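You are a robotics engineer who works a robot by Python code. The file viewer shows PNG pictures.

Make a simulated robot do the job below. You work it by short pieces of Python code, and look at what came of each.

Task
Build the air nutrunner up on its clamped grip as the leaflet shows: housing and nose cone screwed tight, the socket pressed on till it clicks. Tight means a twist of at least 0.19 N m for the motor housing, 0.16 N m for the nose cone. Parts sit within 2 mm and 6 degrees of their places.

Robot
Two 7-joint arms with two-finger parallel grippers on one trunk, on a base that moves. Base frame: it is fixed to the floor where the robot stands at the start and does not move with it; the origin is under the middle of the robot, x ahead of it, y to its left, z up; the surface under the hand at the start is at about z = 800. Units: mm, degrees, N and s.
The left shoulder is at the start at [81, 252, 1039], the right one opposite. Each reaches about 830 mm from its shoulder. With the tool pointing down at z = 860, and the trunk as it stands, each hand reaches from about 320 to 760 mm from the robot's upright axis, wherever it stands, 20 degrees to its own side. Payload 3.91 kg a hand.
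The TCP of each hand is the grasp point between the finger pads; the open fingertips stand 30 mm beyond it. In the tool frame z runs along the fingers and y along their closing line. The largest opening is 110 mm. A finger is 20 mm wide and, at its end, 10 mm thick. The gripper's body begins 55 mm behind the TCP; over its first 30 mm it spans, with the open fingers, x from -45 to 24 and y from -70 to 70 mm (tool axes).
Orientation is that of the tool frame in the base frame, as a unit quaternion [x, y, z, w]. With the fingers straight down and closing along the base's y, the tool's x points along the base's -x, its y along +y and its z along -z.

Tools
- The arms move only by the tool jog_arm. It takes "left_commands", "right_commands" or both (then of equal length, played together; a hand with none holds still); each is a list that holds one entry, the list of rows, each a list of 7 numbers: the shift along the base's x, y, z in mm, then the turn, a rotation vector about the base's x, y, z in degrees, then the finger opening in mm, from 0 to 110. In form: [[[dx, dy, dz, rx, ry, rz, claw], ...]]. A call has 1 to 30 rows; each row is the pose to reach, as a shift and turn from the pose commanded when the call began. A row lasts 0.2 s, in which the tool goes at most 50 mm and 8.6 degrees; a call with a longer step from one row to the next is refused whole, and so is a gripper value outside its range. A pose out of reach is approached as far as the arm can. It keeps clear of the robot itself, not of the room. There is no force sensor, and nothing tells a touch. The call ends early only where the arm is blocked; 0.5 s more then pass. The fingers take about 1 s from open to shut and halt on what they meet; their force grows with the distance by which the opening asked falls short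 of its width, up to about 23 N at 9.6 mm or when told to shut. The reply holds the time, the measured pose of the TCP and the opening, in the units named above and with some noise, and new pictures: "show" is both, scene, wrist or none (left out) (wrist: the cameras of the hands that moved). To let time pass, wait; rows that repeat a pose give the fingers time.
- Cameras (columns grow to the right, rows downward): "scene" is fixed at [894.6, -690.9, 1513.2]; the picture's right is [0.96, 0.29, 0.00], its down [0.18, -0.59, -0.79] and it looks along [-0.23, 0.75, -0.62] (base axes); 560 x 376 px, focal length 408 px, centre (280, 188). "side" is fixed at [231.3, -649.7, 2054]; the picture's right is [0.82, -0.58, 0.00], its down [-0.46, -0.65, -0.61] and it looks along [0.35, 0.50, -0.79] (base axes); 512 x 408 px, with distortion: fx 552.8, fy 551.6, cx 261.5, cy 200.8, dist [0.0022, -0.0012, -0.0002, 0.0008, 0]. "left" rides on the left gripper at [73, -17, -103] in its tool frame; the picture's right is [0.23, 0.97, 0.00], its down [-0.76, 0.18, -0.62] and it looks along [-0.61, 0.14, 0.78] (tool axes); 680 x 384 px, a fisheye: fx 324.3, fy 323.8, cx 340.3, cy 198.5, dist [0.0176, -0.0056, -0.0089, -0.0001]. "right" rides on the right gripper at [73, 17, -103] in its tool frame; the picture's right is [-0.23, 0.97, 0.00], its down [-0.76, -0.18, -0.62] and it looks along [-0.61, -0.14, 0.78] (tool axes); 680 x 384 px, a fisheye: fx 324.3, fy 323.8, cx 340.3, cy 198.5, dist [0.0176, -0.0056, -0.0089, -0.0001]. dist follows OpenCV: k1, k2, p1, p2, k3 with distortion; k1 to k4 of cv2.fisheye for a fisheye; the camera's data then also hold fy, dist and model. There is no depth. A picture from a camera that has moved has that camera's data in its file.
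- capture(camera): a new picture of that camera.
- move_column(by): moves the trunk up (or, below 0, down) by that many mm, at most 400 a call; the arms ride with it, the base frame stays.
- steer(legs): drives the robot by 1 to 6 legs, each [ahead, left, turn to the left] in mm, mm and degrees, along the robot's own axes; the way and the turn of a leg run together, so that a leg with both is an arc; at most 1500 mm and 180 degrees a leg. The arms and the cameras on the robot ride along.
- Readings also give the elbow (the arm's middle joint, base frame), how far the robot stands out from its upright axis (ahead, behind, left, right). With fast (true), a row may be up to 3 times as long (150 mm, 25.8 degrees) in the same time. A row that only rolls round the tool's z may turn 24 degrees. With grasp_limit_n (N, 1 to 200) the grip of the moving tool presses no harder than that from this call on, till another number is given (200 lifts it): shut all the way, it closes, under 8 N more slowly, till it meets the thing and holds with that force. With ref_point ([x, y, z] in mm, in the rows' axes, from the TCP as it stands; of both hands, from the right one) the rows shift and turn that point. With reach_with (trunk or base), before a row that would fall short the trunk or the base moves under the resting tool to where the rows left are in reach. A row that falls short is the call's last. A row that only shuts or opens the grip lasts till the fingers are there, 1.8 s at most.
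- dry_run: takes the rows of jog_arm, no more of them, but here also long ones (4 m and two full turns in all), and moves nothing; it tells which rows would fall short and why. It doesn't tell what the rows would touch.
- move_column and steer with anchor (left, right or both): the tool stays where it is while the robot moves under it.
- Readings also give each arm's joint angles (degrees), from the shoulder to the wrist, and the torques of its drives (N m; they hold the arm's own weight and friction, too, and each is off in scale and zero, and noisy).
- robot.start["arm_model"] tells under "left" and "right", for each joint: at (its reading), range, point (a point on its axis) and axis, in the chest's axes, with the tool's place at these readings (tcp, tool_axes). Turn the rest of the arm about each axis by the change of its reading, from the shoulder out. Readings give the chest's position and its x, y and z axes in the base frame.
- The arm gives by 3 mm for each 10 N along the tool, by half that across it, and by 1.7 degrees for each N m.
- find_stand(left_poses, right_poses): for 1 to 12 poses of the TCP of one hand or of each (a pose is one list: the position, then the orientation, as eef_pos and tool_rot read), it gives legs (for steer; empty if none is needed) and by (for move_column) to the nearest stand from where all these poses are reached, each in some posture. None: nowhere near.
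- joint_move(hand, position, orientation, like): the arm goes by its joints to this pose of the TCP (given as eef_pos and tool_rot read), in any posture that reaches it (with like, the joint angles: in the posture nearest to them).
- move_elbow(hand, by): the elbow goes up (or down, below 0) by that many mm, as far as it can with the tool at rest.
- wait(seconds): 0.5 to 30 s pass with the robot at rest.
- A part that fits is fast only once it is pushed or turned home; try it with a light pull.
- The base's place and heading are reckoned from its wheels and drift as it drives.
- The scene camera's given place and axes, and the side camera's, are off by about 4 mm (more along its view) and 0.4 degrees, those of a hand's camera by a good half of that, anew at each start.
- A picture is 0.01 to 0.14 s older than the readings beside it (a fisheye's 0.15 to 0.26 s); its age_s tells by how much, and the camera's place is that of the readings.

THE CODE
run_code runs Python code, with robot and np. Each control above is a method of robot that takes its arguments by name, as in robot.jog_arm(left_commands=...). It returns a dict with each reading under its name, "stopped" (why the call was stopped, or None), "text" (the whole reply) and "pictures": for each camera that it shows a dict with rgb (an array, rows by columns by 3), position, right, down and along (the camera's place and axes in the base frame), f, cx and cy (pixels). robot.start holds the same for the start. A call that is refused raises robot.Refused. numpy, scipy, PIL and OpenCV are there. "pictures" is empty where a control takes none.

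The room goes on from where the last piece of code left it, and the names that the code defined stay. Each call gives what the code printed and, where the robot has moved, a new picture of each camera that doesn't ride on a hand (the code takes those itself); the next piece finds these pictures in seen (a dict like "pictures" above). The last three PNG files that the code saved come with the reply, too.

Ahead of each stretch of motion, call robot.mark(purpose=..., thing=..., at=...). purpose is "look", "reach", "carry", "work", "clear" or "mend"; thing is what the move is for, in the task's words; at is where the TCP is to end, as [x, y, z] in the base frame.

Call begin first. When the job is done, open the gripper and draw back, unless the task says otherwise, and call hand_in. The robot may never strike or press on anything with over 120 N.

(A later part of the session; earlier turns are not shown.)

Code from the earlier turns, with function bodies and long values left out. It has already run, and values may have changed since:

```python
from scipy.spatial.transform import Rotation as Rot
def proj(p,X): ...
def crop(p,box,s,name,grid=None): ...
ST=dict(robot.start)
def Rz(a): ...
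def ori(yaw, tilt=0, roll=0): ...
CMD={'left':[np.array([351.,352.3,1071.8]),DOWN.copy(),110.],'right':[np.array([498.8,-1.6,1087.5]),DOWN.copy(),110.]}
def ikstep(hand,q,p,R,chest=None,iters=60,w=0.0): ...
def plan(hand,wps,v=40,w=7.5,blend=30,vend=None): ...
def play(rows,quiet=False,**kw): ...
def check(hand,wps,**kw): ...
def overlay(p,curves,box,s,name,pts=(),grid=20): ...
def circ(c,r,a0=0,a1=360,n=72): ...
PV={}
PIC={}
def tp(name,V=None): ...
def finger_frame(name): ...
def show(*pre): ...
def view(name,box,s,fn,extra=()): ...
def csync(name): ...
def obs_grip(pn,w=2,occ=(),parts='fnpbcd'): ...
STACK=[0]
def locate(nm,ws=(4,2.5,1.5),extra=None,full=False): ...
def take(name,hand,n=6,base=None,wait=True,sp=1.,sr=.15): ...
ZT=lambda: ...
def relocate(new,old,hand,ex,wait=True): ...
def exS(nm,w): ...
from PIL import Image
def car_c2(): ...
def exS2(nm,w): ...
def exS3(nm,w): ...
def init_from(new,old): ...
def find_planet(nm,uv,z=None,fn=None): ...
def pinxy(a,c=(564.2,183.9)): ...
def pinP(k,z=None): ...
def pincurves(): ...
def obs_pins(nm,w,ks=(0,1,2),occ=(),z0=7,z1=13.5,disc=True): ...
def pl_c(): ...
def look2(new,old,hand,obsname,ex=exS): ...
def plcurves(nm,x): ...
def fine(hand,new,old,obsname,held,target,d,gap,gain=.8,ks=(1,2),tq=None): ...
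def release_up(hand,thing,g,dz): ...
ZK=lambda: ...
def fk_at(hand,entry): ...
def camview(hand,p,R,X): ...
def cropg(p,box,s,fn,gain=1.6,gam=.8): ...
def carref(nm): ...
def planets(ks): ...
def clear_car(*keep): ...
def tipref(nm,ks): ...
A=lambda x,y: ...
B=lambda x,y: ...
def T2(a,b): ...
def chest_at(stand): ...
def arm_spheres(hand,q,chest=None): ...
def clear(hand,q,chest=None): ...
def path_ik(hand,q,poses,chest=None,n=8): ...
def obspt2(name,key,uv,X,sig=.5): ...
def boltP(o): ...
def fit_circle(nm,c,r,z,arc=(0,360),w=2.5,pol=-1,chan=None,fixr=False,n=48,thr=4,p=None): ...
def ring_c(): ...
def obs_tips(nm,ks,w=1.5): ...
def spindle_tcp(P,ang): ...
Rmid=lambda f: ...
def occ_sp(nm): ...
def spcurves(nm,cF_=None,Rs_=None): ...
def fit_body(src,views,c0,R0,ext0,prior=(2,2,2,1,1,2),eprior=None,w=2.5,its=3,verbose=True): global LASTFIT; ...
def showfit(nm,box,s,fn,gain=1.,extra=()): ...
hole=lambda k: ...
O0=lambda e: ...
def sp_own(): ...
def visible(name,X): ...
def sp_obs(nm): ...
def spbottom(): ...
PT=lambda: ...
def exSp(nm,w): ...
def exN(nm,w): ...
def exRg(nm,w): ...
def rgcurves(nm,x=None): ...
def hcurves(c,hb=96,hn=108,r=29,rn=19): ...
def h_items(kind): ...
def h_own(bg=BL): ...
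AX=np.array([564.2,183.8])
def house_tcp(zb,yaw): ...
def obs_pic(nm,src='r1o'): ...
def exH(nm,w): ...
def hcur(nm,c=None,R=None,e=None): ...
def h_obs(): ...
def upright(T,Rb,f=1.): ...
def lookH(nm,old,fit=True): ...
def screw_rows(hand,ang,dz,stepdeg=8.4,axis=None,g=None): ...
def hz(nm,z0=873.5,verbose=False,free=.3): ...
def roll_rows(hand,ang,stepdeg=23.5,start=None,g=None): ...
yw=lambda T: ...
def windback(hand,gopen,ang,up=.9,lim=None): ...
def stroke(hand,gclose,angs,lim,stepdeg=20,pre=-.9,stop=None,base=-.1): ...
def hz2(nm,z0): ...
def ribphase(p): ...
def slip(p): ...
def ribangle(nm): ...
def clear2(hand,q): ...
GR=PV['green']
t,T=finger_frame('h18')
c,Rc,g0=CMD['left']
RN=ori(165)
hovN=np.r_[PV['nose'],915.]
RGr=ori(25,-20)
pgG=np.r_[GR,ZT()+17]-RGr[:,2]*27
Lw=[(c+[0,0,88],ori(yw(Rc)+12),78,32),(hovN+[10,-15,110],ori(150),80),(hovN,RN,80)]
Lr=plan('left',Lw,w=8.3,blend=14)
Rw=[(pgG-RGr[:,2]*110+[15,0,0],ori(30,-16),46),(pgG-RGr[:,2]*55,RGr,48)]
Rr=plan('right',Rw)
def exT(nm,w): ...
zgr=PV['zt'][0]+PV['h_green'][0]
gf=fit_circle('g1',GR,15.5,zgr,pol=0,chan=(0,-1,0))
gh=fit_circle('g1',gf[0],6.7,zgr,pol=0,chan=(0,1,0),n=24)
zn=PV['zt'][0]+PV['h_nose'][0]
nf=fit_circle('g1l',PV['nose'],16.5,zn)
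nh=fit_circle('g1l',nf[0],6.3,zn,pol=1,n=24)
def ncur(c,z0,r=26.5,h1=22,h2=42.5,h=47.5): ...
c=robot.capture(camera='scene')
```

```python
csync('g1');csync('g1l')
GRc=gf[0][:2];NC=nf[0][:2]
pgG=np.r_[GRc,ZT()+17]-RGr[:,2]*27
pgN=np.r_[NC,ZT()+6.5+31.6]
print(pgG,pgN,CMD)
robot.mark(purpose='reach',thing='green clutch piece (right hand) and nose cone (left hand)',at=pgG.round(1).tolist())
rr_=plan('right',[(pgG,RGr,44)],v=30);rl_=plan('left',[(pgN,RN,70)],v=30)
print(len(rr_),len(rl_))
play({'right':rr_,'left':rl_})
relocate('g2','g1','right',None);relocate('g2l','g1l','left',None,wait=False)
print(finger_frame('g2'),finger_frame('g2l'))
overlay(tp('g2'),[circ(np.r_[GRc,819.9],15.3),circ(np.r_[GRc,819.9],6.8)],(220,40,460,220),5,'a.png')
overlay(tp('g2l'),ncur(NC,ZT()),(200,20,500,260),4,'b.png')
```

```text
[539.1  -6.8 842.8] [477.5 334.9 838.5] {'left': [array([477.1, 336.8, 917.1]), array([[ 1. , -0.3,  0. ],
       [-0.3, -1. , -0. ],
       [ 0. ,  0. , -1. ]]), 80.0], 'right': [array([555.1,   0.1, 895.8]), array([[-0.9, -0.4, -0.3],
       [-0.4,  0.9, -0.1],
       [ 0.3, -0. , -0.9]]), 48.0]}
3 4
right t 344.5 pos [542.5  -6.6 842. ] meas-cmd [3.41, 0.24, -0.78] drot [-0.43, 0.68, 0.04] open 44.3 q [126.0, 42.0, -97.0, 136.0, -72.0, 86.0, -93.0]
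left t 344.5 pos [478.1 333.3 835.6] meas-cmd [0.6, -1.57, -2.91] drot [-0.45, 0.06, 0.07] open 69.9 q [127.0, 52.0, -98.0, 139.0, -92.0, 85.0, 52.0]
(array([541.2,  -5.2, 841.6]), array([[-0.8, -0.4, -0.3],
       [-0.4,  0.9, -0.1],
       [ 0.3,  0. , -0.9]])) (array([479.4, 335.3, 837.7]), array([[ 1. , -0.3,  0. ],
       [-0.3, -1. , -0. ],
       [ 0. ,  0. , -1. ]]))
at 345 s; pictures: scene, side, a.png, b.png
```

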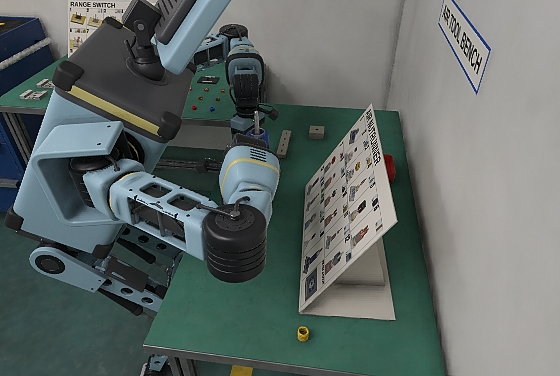

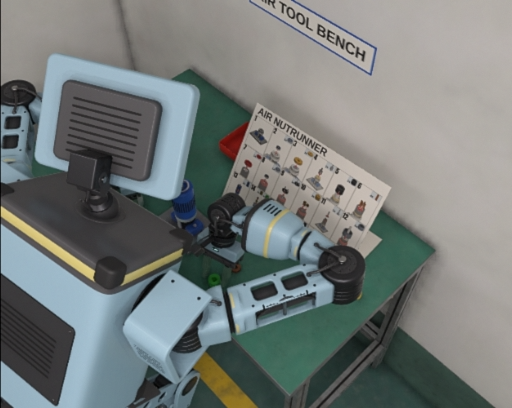

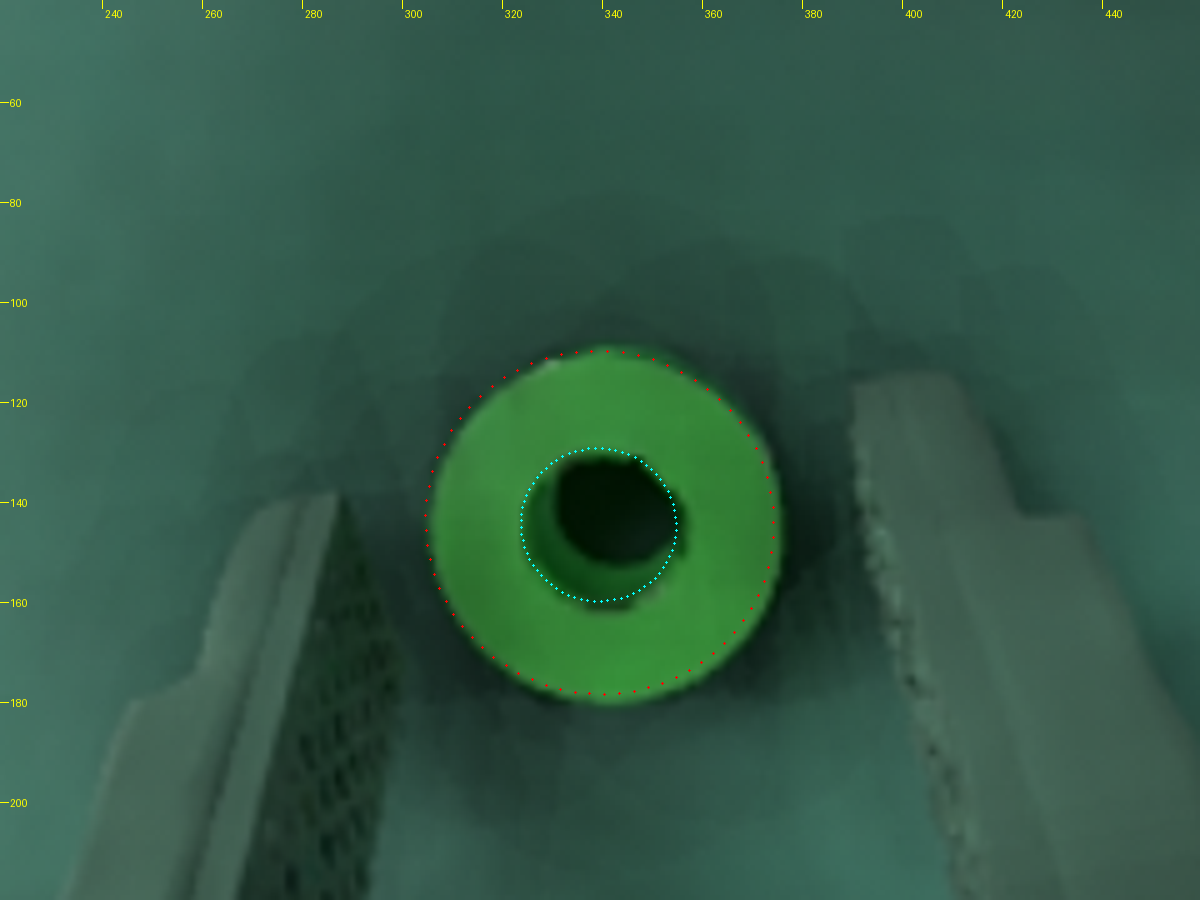

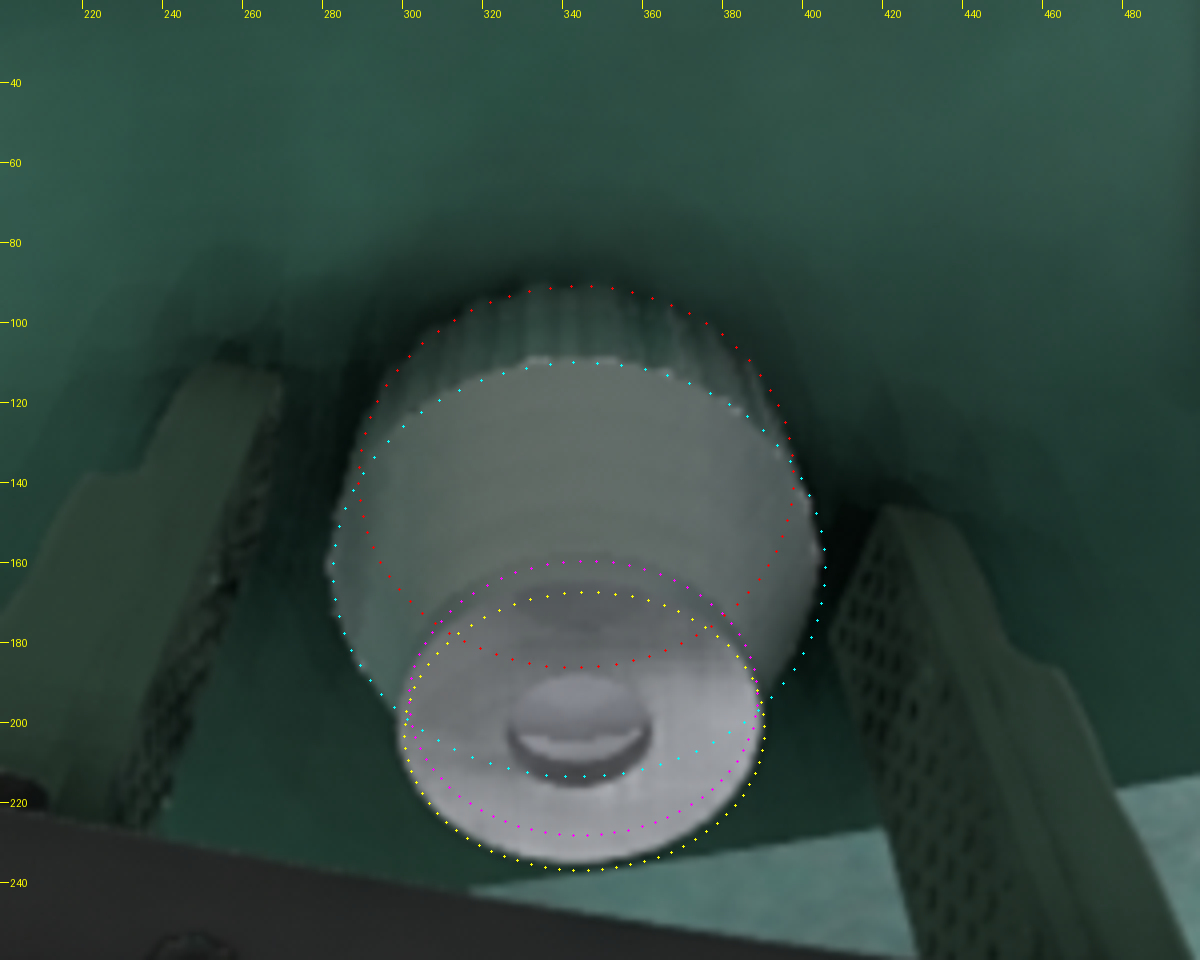

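```python
np.set_printoptions(precision=2,suppress=True)
g2=fit_circle('g2',np.r_[GRc,0],15.3,819.9,chan=(0,-1,0));g2h=fit_circle('g2',np.r_[GRc,0],6.8,819.9,arc=(0,360),chan=(0,1,0));print(g2,g2h)
t,T=finger_frame('g2');print('green top in tool',(np.r_[g2[0][:2],819.9]-t)@T, 'planned',(np.r_[GRc,819.9]-pgG)@RGr, 'rot err',np.degrees(Rot.from_matrix(T@RGr.T).as_rotvec()))
itN=[('c',lambda e:(0,0,e[0]),lambda e:e[1],(70,290),dict(pol=-1)),('c',lambda e:(0,0,e[0]),lambda e:e[2],(0,359),dict()),
     ('c',lambda e:(0,0,e[3]),lambda e:e[4],(-115,115),dict(pol=-1)),('c',O0,lambda e:e[4],(-70,70),dict(pol=-1))]
eN=[47.4,16.4,6.7,22,26.5]
for nm in ['g1l','g2l']:
    c,R,e=fit_body(None,{nm:itN},np.r_[NC,ZT()],np.eye(3),eN,prior=(2,2,.01 if nm=='g1l' else 2,.01,.01,.01),eprior=[.7,.5,.5,.7,.5] if nm=='g1l' else [.05,.05,.2,.05,.05]);t,T=finger_frame(nm);print(c,(c-t)@T,np.degrees(T[:2,2]))
    showfit(nm,(260,30,420,250),5,nm+'.png',1.3)
    if nm=='g1l': eN=e
```

```text
(array([531.1 , -10.02,  15.34]), 47, 0.19) (array([531.23, -10.12,   7.28]), 42, 0.58)
green top in tool [ 2.91 -0.08 24.25] planned [ 0.85 -0.   24.66] rot err [-0.1   0.32  0.27]
body d [-1.63, 0.02, 0.0, 0.0, 0.0, -0.0] ext [43.6, 16.8, 6.83, 18.2, 26.64] sd [0.31, 0.05, 0.01, 0.01, 0.01, 0.01, 0.74, 0.11, 0.07, 0.91, 0.16] [('g1l', 50, 0.02), ('g1l', 33, -0.0), ('g1l', 58, -0.07), ('g1l', 46, 0.27)]
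[475.87 334.89 800.41] [ -1.29   2.18 116.71] [ 0.28 -0.08]
body d [-0.43, 0.56, 1.86, 0.0, -0.0, -0.0] ext [43.61, 16.78, 6.86, 18.2, 26.63] sd [0.16, 0.04, 0.22, 0.01, 0.01, 0.01, 0.06, 0.05, 0.05, 0.05, 0.05] [('g2l', 45, 0.04), ('g2l', 33, -0.03), ('g2l', 58, 0.18), ('g2l', 36, -0.17)]
[477.07 335.43 802.27] [-2.36  0.45 35.37] [ 0.15 -0.09]
at 345 s; pictures: g1l.png, g2l.png
```

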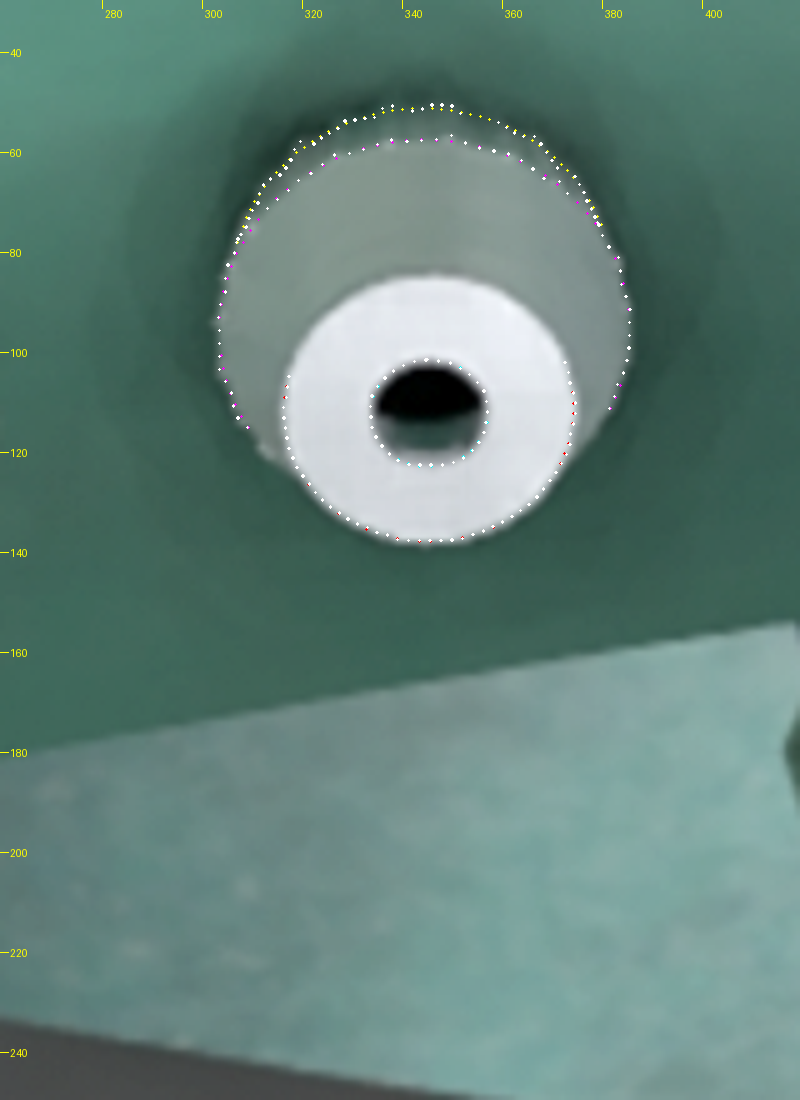

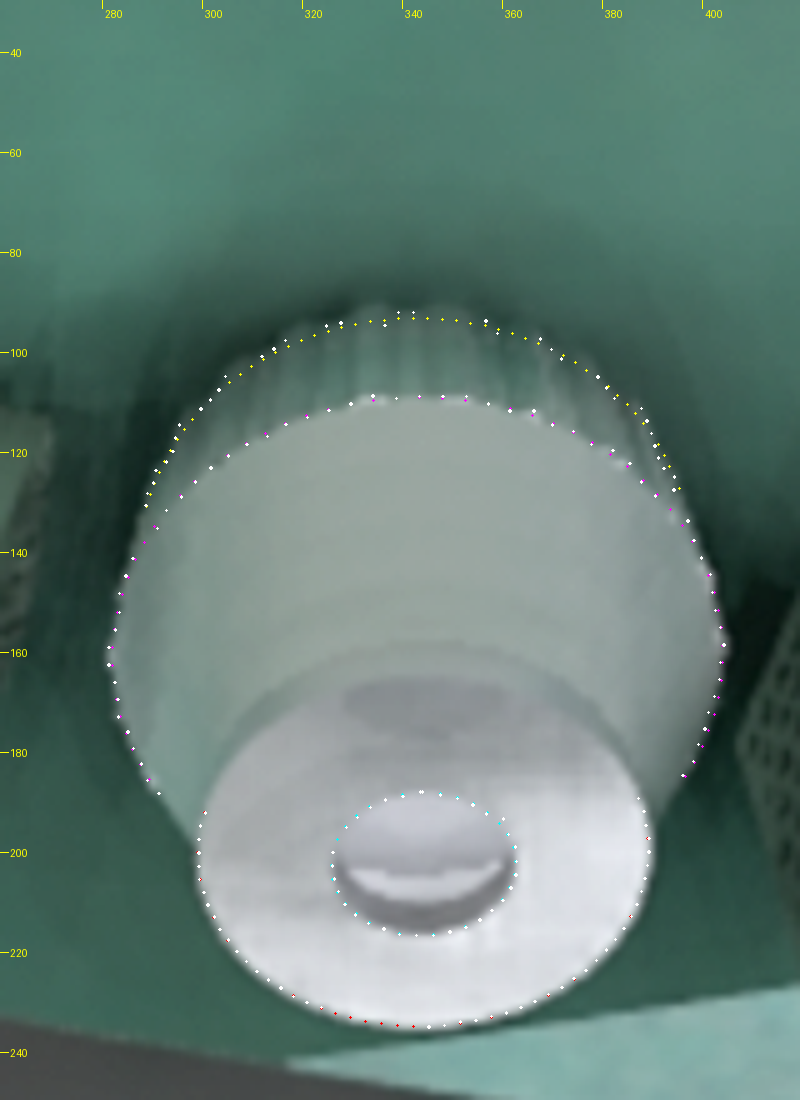

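```python
print({k:np.round(v,2) for k,v in PV.items() if any(s in k for s in ['nose','socket','green','spring'])})
eN=[47.4,16.4,6.7,22,26.5]
c,R,e=fit_body(None,{'g1l':itN,'g2l':itN},np.r_[NC,ZT()],np.eye(3),eN,prior=(2,2,.01,.01,.01,.01),eprior=[3,1,1,3,1]);t,T=finger_frame('g2l');print(c,(c-t)@T)
# which older pictures show the nose cone large
L=[]
for nm,p in PIC.items():
    try:
        q=tp(nm);X=np.r_[NC,ZT()+30];d=np.linalg.norm(q['position']-X);uv=proj(q,X)
        if d<330 and 20<uv[0]<660 and 15<uv[1]<370 and visible(nm,X[None]).all() and (X-q['position'])@q['along']>0: L.append((nm,round(d),uv.round().tolist(),round(np.degrees(np.arctan2(*(q['position']-X)[1::-1]))),round(np.degrees(np.arcsin((q['position']-X)[2]/d)))))
    except Exception as ex: pass
print(L)
```

```text
{'green': array([530.31, -10.41]), 'h_green': array([20.34]), 'r_green': array([15.48]), 'nose': array([477.22, 334.51]), 'h_nose': array([48.29]), 'r_nose': array([13.]), 'socket': array([449.3 , 437.98]), 'h_socket': array([28.45]), 'r_socket': array([8.]), 'ri_green': array([6.])}
body d [-1.18, 0.44, -0.0, 0.0, 0.0, -0.0] ext [44.6, 16.87, 6.91, 18.7, 26.72] sd [0.15, 0.04, 0.01, 0.01, 0.01, 0.01, 0.21, 0.06, 0.05, 0.32, 0.08] [('g1l', 50, 0.22), ('g1l', 33, 0.25), ('g1l', 58, 0.19), ('g1l', 45, 0.72), ('g2l', 43, -0.04), ('g2l', 32, -0.07), ('g2l', 57, -0.2), ('g2l', 37, -0.46)]
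[476.32 335.3  800.41] [-3.06  0.76 37.23]
[('C2', 269, [572.0, 122.0], -82, 45), ('C3', 266, [574.0, 124.0], -82, 44), ('C4', 264, [576.0, 125.0], -82, 43), ('C5', 264, [578.0, 127.0], -82, 43), ('C6', 264, [578.0, 127.0], -82, 43), ('C7', 264, [578.0, 127.0], -82, 43), ('C8', 264, [578.0, 127.0], -82, 43), ('E1', 271, [571.0, 120.0], -81, 45), ('E2', 266, [575.0, 127.0], -82, 44), ('E3', 284, [559.0, 112.0], -82, 47), ('I1', 192, [525.0, 171.0], -18, 45), ('J2', 308, [502.0, 195.0], -76, 44), ('J3', 309, [502.0, 195.0], -76, 44), ('I2', 192, [527.0, 172.0], -18, 44), ('I3', 189, [528.0, 173.0], -19, 44), ('I4', 183, [555.0, 116.0], -3, 48), ('I5', 181, [585.0, 56.0], 14, 48), ('K3a', 322, [530.0, 91.0], -82, 53), ('K3b', 316, [534.0, 93.0], -82, 53), ('K4', 329, [526.0, 87.0], -82, 54), ('n11a', 327, [530.0, 69.0], -89, 55), ('n11b', 325, [530.0, 68.0], -88, 55), ('n11c', 321, [533.0, 70.0], -88, 55), ('g1l', 202, [345.0, 101.0], 1, 69), ('g2l', 133, [345.0, 178.0], 0, 55)]
at 345 s; pictures: none, as the robot has not moved
```

```python
itN2=[('c',lambda e:(0,0,e[0]),lambda e:e[1],(70,290),dict()),('c',lambda e:(0,0,e[0]),lambda e:e[2],(0,359),dict()),
     ('c',lambda e:(0,0,e[3]),lambda e:e[4],(-90,90),dict()),('c',O0,lambda e:e[4],(-70,70),dict(pol=-1)),('s',lambda e:e[4],3,17,1,dict()),('s',lambda e:e[4],3,17,-1,dict())]
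vs={'g1l':itN};vs.update({k:itN2 for k in ['I1','I2','I4','C3','E1']})
c,R,e=fit_body(None,vs,np.r_[476.8,335,ZT()],np.eye(3),[46,16.7,6.8,20,26.6],prior=(2,2,.01,.01,.01,.01),eprior=[3,1,1,3,1],its=4);print(c)
ims=[]
for k in ['I1','I4','C3','E1']:
    u=proj(tp(k),c+[0,0,22]).astype(int);showfit(k,(u[0]-60,u[1]-60,u[0]+60,u[1]+60),5,'t.png',1.4);ims.append(np.array(Image.open('t.png').convert('RGB')))
Image.fromarray(np.vstack([np.hstack(ims[:2]),np.hstack(ims[2:])])).save('a.png')
eN=e;cN=c
c2,R2,e2=fit_body(None,{'g2l':itN},c,np.eye(3),eN,prior=(2,2,1,.01,.01,.01),eprior=[.1,.1,.2,.1,.1]);t,T=finger_frame('g2l');print(c2,(c2-t)@T)
showfit('g2l',(260,30,420,250),5,'b.png',1.3)
```

```text
body d [0.43, -0.44, 2.89, -0.0, 0.0, 0.0] ext [44.54, 16.41, 6.67, 19.49, 25.96] sd [0.04, 0.03, 0.16, 0.01, 0.01, 0.01, 0.16, 0.04, 0.04, 0.17, 0.03] [('g1l', 51, 0.29), ('g1l', 34, -0.1), ('g1l', 56, -0.54), ('g1l', 46, 0.11), ('I1', 19, -0.49), ('I1', 10, -0.02), ('I1', 27, 0.74), ('I1', 21, 0.92), ('I1', 13, 1.42), ('I1', 14, -0.65), ('I2', 51, 0.03), ('I2', 34, -0.02), ('I2', 58, -0.14), ('I2', 40, 0.06), ('I2', 14, 0.11), ('I2', 14, 0.04), ('I4', 51, 0.02), ('I4', 34, -0.04), ('I4', 58, -0.06), ('I4', 37, 0.16), ('I4', 14, -0.09), ('I4', 14, -0.05), ('C3', 51, -0.29), ('C3', 34, 0.15), ('C3', 58, 0.27), ('C3', 46, -0.1), ('C3', 13, 0.2), ('C3', 14, -0.03), ('E1', 51, 0.03), ('E1', 34, 0.06), ('E1', 58, -0.05), ('E1', 42, -0.37), ('E1', 13, 0.04), ('E1', 14, 0.19)]
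[477.23 334.56 803.3 ]
body d [1.52, 0.86, 0.11, 0.0, -0.0, -0.0] ext [44.55, 16.39, 6.71, 19.49, 25.98] sd [0.22, 0.04, 0.31, 0.01, 0.01, 0.01, 0.09, 0.06, 0.05, 0.09, 0.08] [('g2l', 43, 0.02), ('g2l', 31, 0.04), ('g2l', 57, -0.03), ('g2l', 45, 0.05)]
[478.74 335.41 803.41] [-0.74  0.02 34.24]
at 345 s; pictures: t.png, a.png, b.png
```

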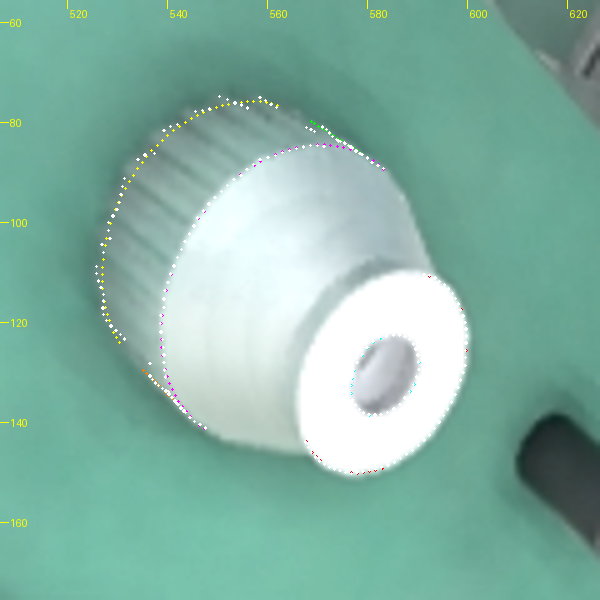

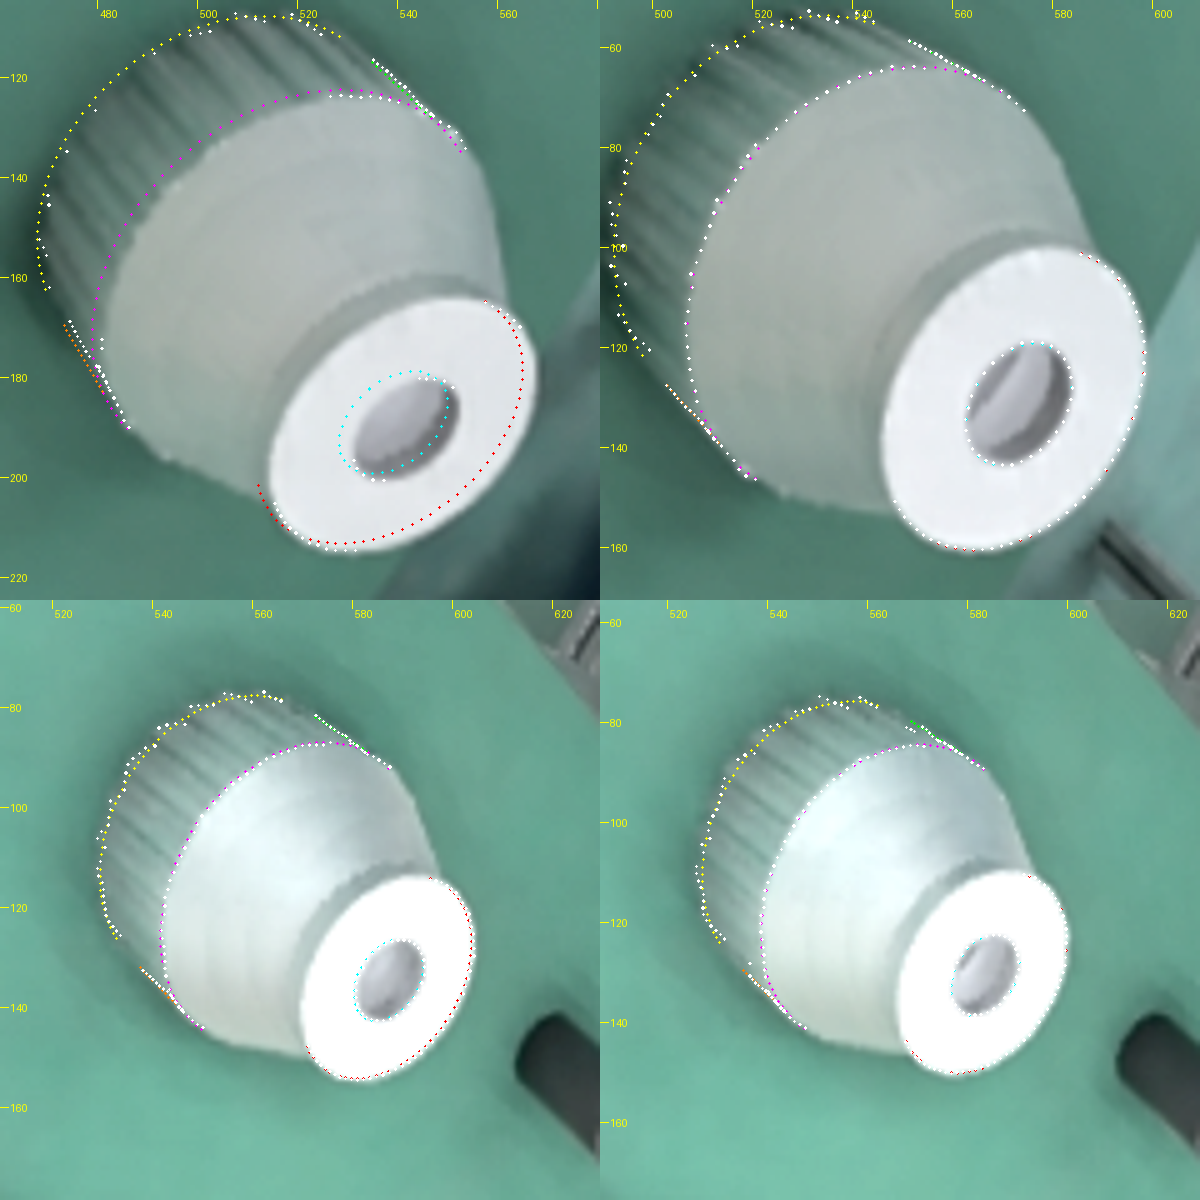

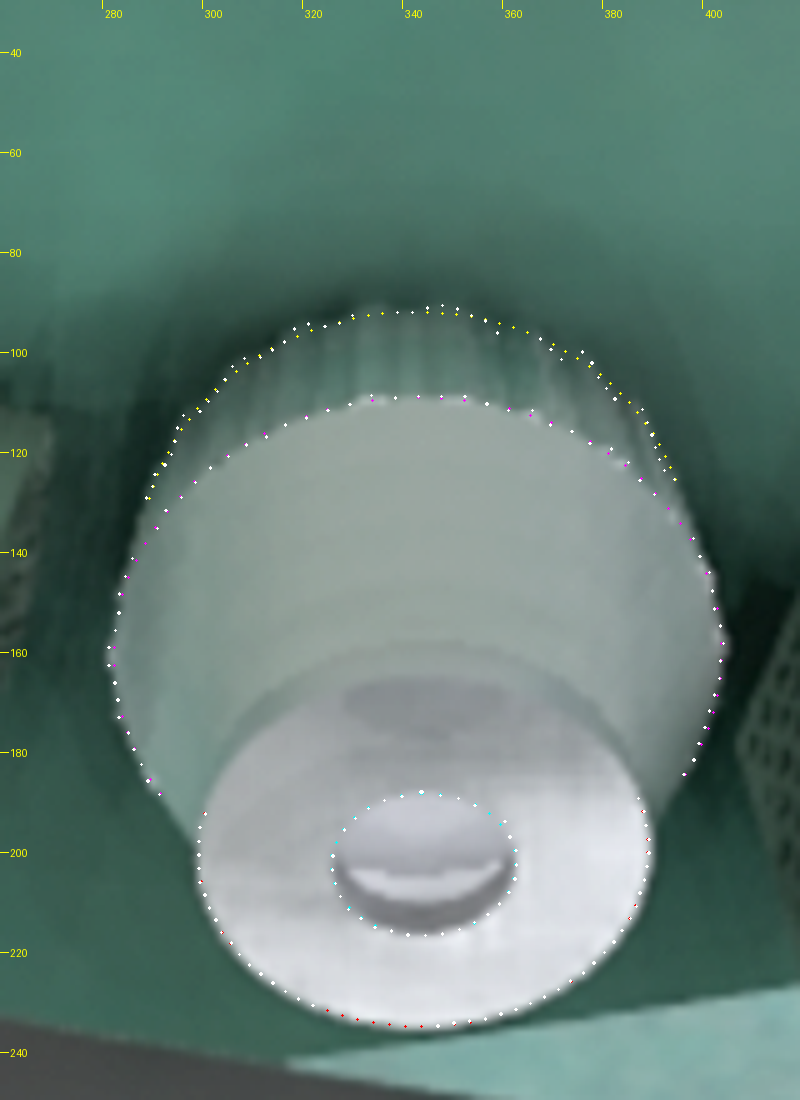

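```python
X=[np.r_[AX,1031],np.r_[AX,966],np.r_[AX,1065]]
for p,y in [((615,395,1040),185),((615,395,1040),200),((610,385,1020),195),((600,385,1000),190),((590,385,1000),180),((600,380,1020),210)]:
    R=ori(y);print(p,y,camview('left',p,R,X))
    q,e,m,w=path_ik('left',ST['left_joint angles'],[(np.r_[NC,900],RN),(np.array(p),R)]);print('   ',q.round(),e,m,w)
t,T=finger_frame('g2');hG=(np.r_[g2[0][:2],ZT()]-t)@T;print('green bottom in tool',hG)
pA=np.r_[AX,1039]-RGr@hG;print(pA)
q,e,m,w=path_ik('right',ST['right_joint angles'],[(np.r_[t[:2]+[8,10],1000],RGr),(pA+[-5,-70,8],RGr),(pA,RGr)]);print(q.round(),e,m,w,clear2('right',q))
print(camview('right',pA,RGr,X[:2]))
def armgap(ql,qr):
    A=arm_spheres('left',ql);B=arm_spheres('right',qr);return min((round(np.linalg.norm(a[0]-b[0])-a[1]-b[1]),a[2],b[2]) for a in A for b in B)
for p,y in [((615,395,1040),185),((610,385,1020),195),((600,385,1000),190)]:
    ql=path_ik('left',ST['left_joint angles'],[(np.r_[NC,900],RN),(np.array(p),ori(y))])[0]
    print(p,armgap(ql,q),armgap(ql,ikstep('right',q,pA-[0,0,72],RGr)[0]))
```

```text
(615, 395, 1040) 185 ([[573.0, 297.0], [543.0, 240.0], [589.0, 332.0]], [256.0, 209.0, 286.0], 'az', 63, 'el', 23, 'dist', 288)
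    [146.  40. -87.  98. -70. 104.  46.] 0.0 5 {'leaf': (192, 'cam'), 'wall': (250, 'cam'), 'table': (-9, 'fing')}
(615, 395, 1040) 200 ([[516.0, 331.0], [495.0, 273.0], [528.0, 366.0]], [225.0, 175.0, 256.0], 'az', 66, 'el', 22, 'dist', 299)
    [147.  40. -88.  98. -70. 103.  60.] 0.0 5 {'leaf': (192, 'cam'), 'wall': (256, 'cam'), 'table': (-9, 'fing')}
(610, 385, 1020) 195 ([[542.0, 337.0], [517.0, 274.0], [555.0, 375.0]], [249.0, 195.0, 283.0], 'az', 65, 'el', 19, 'dist', 278)
    [145.  40. -89. 102. -71. 101.  58.] 0.0 5 {'leaf': (192, 'cam'), 'wall': (260, 'cam'), 'table': (-9, 'fing')}
(600, 385, 1000) 190 ([[581.0, 341.0], [550.0, 273.0], [596.0, 381.0]], [283.0, 225.0, 318.0], 'az', 66, 'el', 15, 'dist', 264)
    [143.  43. -89. 106. -72. 100.  55.] 0.0 5 {'leaf': (192, 'cam'), 'wall': (268, 'cam'), 'table': (-9, 'fing')}
(590, 385, 1000) 180 ([[629.0, 304.0], [589.0, 236.0], [648.0, 345.0]], [310.0, 253.0, 344.0], 'az', 66, 'el', 16, 'dist', 251)
    [143.  44. -88. 108. -72. 100.  46.] 0.0 5 {'leaf': (192, 'cam'), 'wall': (276, 'cam'), 'table': (-9, 'fing')}
(600, 380, 1020) 210 ([[490.0, 358.0], [472.0, 294.0], [500.0, 397.0]], [224.0, 166.0, 260.0], 'az', 70, 'el', 19, 'dist', 279)
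    [146.  41. -89. 104. -70. 101.  74.] 0.0 5 {'leaf': (192, 'cam'), 'wall': (280, 'cam'), 'table': (-9, 'fing')}
green bottom in tool [-3.87 -0.1  42.52]
[ 574.05  188.5  1080.28]
[148.   8. -83.  85. -46. 106. -99.] 0.0 9 {'leaf': (149, 'fore'), 'wall': (298, 'fore'), 'table': (10, 'fing')} {'leaf': (198, 'body'), 'wall': (298, 'fore'), 'table': (178, 'upper'), 'tool': (96, 'body')}
([[345.0, 137.0], [350.0, 125.0]], [55.0, 68.0], 'az', 169, 'el', 81, 'dist', 169)
(615, 395, 1040) (42, 'body', 'body') (50, 'body', 'body')
(610, 385, 1020) (39, 'body', 'body') (29, 'body', 'body')
(600, 385, 1000) (54, 'body', 'body') (28, 'body', 'body')
at 345 s; pictures: none, as the robot has not moved
```

```python
csync('g2');csync('g2l')
c,R,g=CMD['right'];cl,Rl,gl=CMD['left']
robot.mark(purpose='reach',thing='green clutch piece (right hand) and nose cone (left hand)',at=(c+[-1,-.5,.8]).round(1).tolist())
play({'right':[(c+[-1,-.5,.8],R,34),(c+[-1,-.5,.8],R,19)],'left':[(cl,Rl,57),(cl,Rl,40)]})
relocate('g3','g2','right',None);relocate('g3l','g2l','left',None,wait=False)
print(ST['right_opening'],ST['left_opening'])
g3=fit_circle('g3',np.r_[g2[0][:2],0],15.3,819.9,chan=(0,-1,0));g3h=fit_circle('g3',np.r_[g2[0][:2],0],7,819.9,chan=(0,1,0));print(g3,g3h)
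t,T=finger_frame('g3');hG=(np.r_[g3[0][:2],ZT()]-t)@T;QG=T.T.copy();print('green bottom in tool',hG,'top',(np.r_[g3[0][:2],819.9]-t)@T)
overlay(tp('g3'),[circ(np.r_[g3[0][:2],819.9],15.3),circ(np.r_[g3[0][:2],819.9],7),circ(np.r_[g3[0][:2],ZT()],7)],(260,80,420,200),7,'a.png')
c3,R3,e3=fit_body(None,{'g3l':itN},c2,np.eye(3),eN,prior=(2,2,.5,.01,.01,.01),eprior=[.1,.1,.2,.1,.1]);t,T=finger_frame('g3l');hN=(c3-t)@T;QN=T.T.copy();print(c3,hN)
showfit('g3l',(260,30,420,250),5,'b.png',1.3)
```

```text
right t 345.7 pos [541.8  -7.7 841.2] meas-cmd [1.64, -2.0, -1.23] drot [-0.31, 0.25, -0.22] open 30.3 q [126.0, 42.0, -97.0, 136.0, -72.0, 86.0, -93.0]
left t 345.7 pos [478.1 333.5 835.6] meas-cmd [-1.28, -1.79, -2.05] drot [-0.36, 0.21, 0.34] open 51.2 q [127.0, 52.0, -98.0, 139.0, -92.0, 85.0, 52.0]
30.3 51.2
(array([530.68,  -9.8 ,  15.33]), 38, 0.37) (array([530.58, -10.21,   7.  ]), 46, 0.55)
green bottom in tool [-4.7   0.07 42.27] top [ 2.07  0.1  24.  ]
body d [-0.34, -0.1, -0.36, 0.0, 0.0, -0.0] ext [44.52, 16.39, 6.7, 19.53, 25.94] sd [0.23, 0.04, 0.32, 0.01, 0.01, 0.01, 0.1, 0.07, 0.05, 0.11, 0.09] [('g3l', 42, 0.04), ('g3l', 31, -0.01), ('g3l', 43, -0.05), ('g3l', 45, -0.0)]
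[478.41 335.32 803.04] [-0.64  0.15 34.17]
at 346 s; pictures: scene, side, a.png, b.png
```

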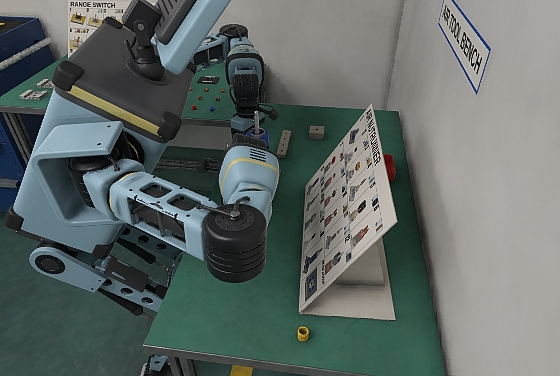

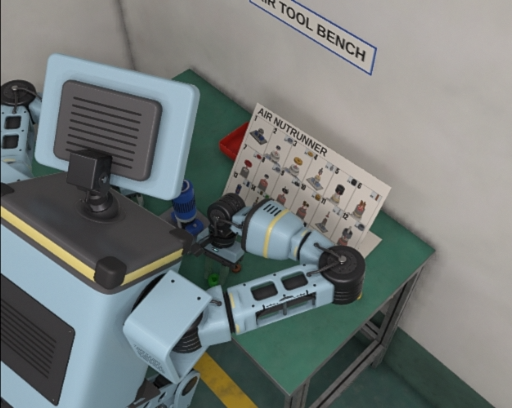

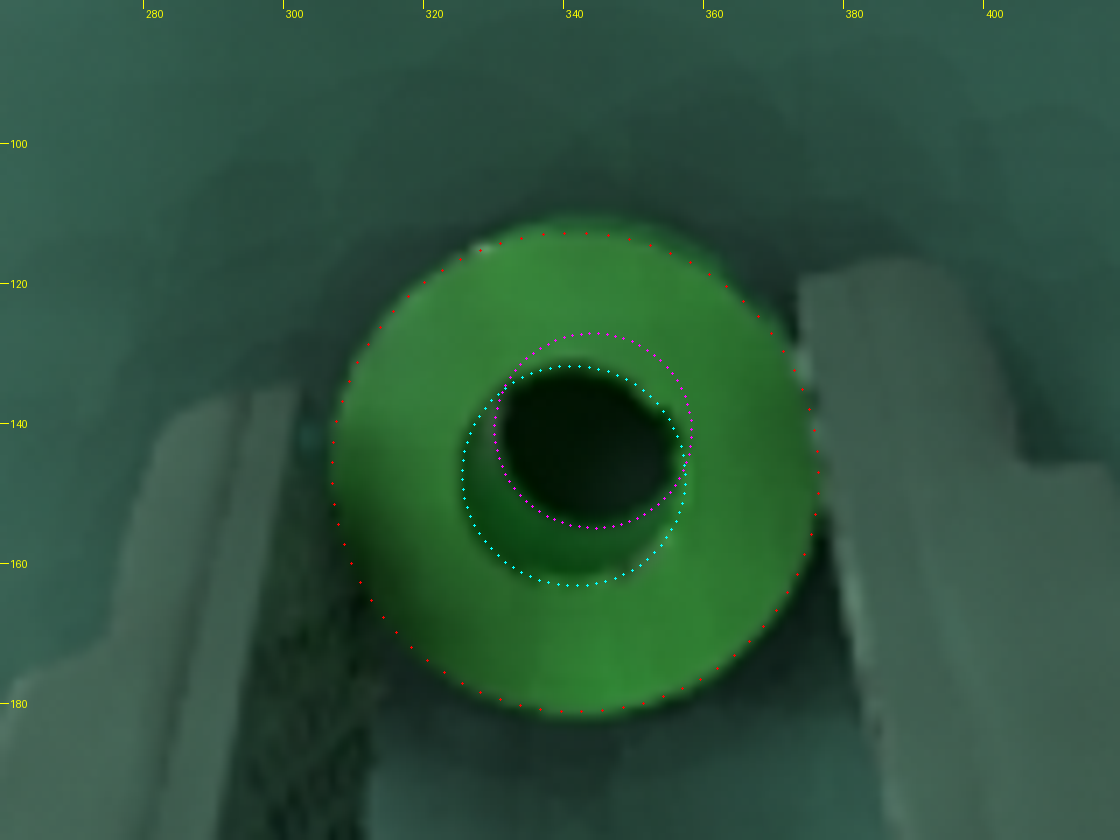

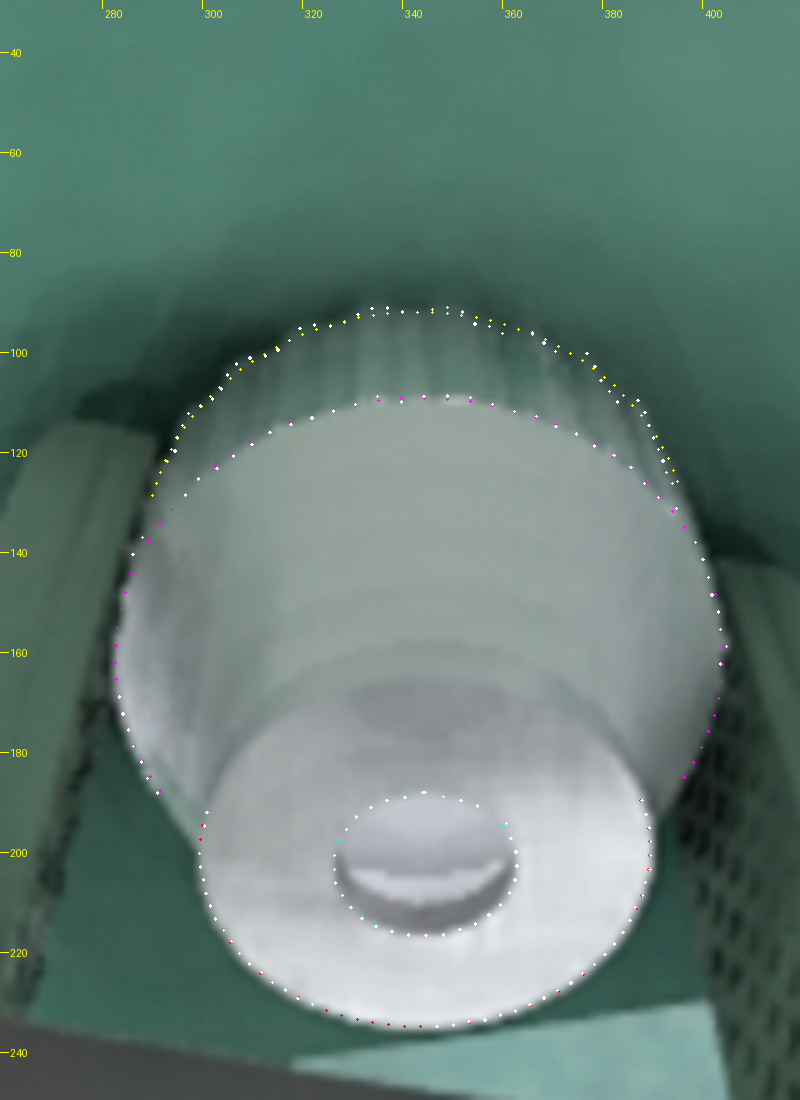

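```python
csync('g3');csync('g3l')
tG,TG=finger_frame('g3');RGp=TG.copy()   # orientation in which the green piece stands upright
pA=np.r_[AX,1041]-RGp@hG
WAITL=np.array([615,395,1050.]);RWL=ori(181)
robot.mark(purpose='carry',thing='green clutch piece onto the spindle',at=(pA-[0,0,73]).round(1).tolist())
rr_=plan('right',[(tG+[2,2,60],RGp,19),(np.array([560,70,1085.]),RGp,19),(pA+[0,0,0],RGp,19)],v=42,blend=45)
tl=finger_frame('g3l')[0]
rl_=plan('left',[(tl+[0,0,70],RN,40),(WAITL,RWL,40)],v=36,blend=40)
print(len(rr_),len(rl_))
play({'right':rr_,'left':rl_})
take('g4','right');take('g4o','left',wait=False)
Image.fromarray(PIC['g4']['rgb']).resize((1360,768),Image.BICUBIC).save('a.png')
Image.fromarray(PIC['g4o']['rgb']).resize((1360,768),Image.BICUBIC).save('b.png')
```

```text
11 9
right t 348.9 pos [ 574.5  185.5 1081.9] meas-cmd [0.94, -2.57, -0.37] drot [-0.29, 0.12, -0.09] open 30.3 q [148.0, 8.0, -82.0, 84.0, -46.0, 106.0, -98.0]
left t 348.9 pos [ 615.3  393.2 1048.5] meas-cmd [0.3, -1.8, -1.5] drot [-0.35, 0.34, 0.49] open 51.2 q [146.0, 39.0, -87.0, 97.0, -69.0, 105.0, 42.0]
at 349 s; pictures: scene, side, a.png, b.png
```

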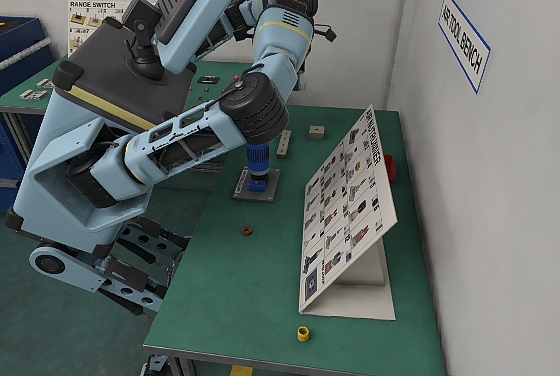

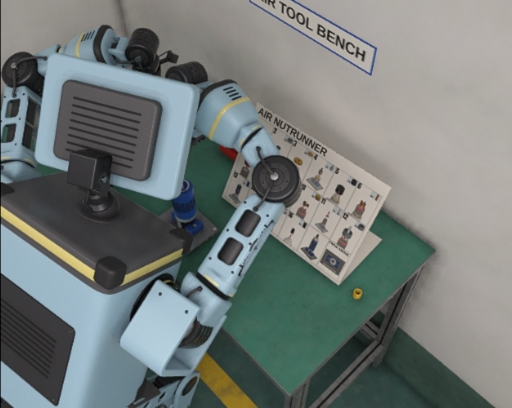

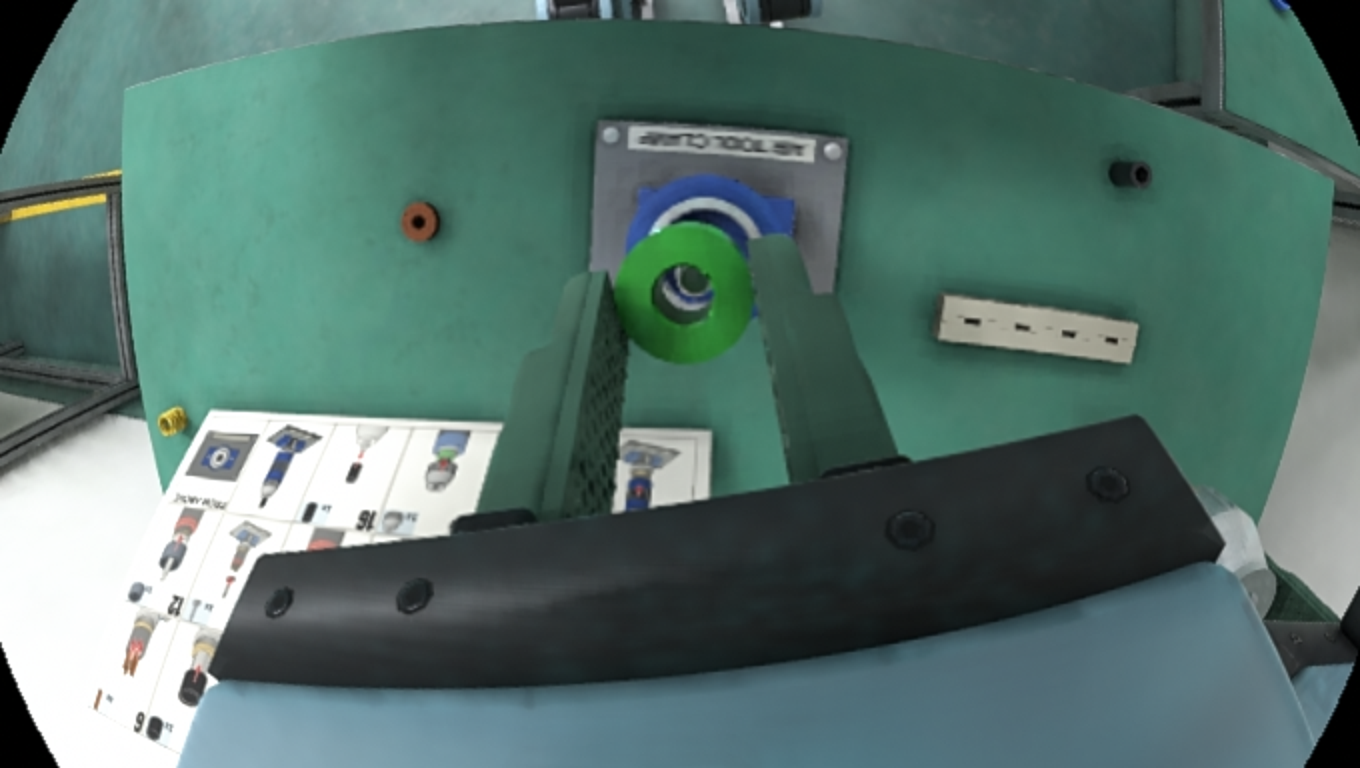

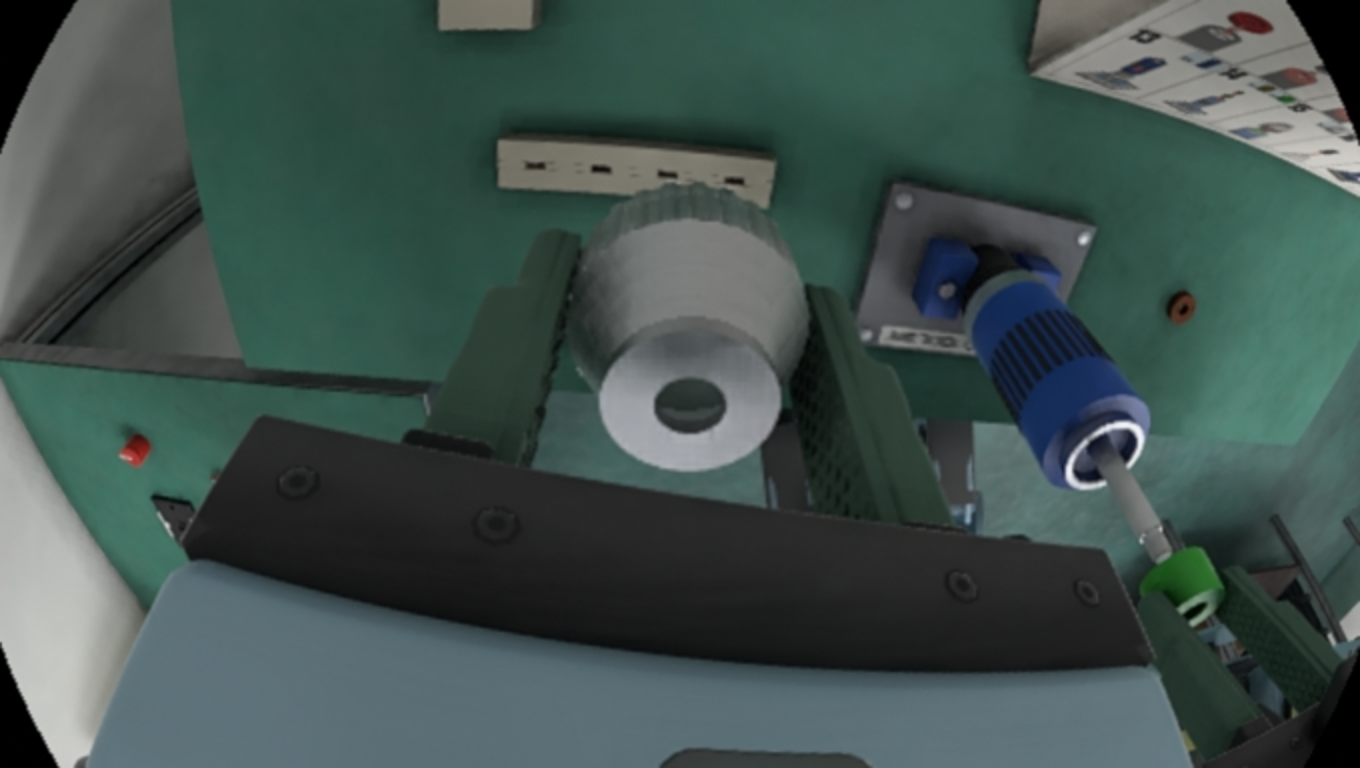

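```python
def exT2(nm,w):
    t,T=finger_frame(nm);PIC[nm]['occ']=[(AX,31,868,975),(AX,7,975,1032)]
    if PIC[nm]['hand']=='right': PIC[nm]['occ'].append((AX,17,1035,1065))
    obs_grip(nm,min(w,2),parts='c')
init_from('g4','g3');init_from('g4o','g3l')
for nm in ['g4','g4o']:
    print(nm,finger_frame(nm)[0]);locate(nm,extra=exT2);print(finger_frame(nm)[0],PIC[nm]['fk'][0])
def toolcur(): return [circ(np.r_[AX,974.2],21),circ(np.r_[AX,974.2],17.4),circ(np.r_[AX,966.3],29.5),circ(np.r_[AX,1030.7],4.7,n=24),circ(np.r_[AX,1017],6,n=24)]
t,T=finger_frame('g4');gb=t+T@hG;ax=T@QG@[0,0,1];print('green bottom',gb,'axis',ax)
gc=[circ(gb,15.3),circ(gb+ax*19.5,15.3),circ(gb,7,n=36),circ(gb+ax*19.5,7,n=36)]
view('g4',(280,50,440,200),7,'a.png',toolcur()+gc)
view('g4o',(490,160,650,340),6,'b.png',toolcur()+gc)
crop(PIC['g4'],(315,115,375,175),16,'c.png',10)
```

```text
g4 [ 573.8   187.83 1082.28]
[ 573.1   186.54 1083.15] [ 575.19  186.15 1081.54]
g4o [ 615.99  395.07 1050.6 ]
[ 614.89  393.83 1051.17] [ 616.32  393.69 1047.38]
green bottom [ 563.7   182.38 1041.88] axis [ 0. -0.  1.]
at 349 s; pictures: a.png, b.png, c.png
```

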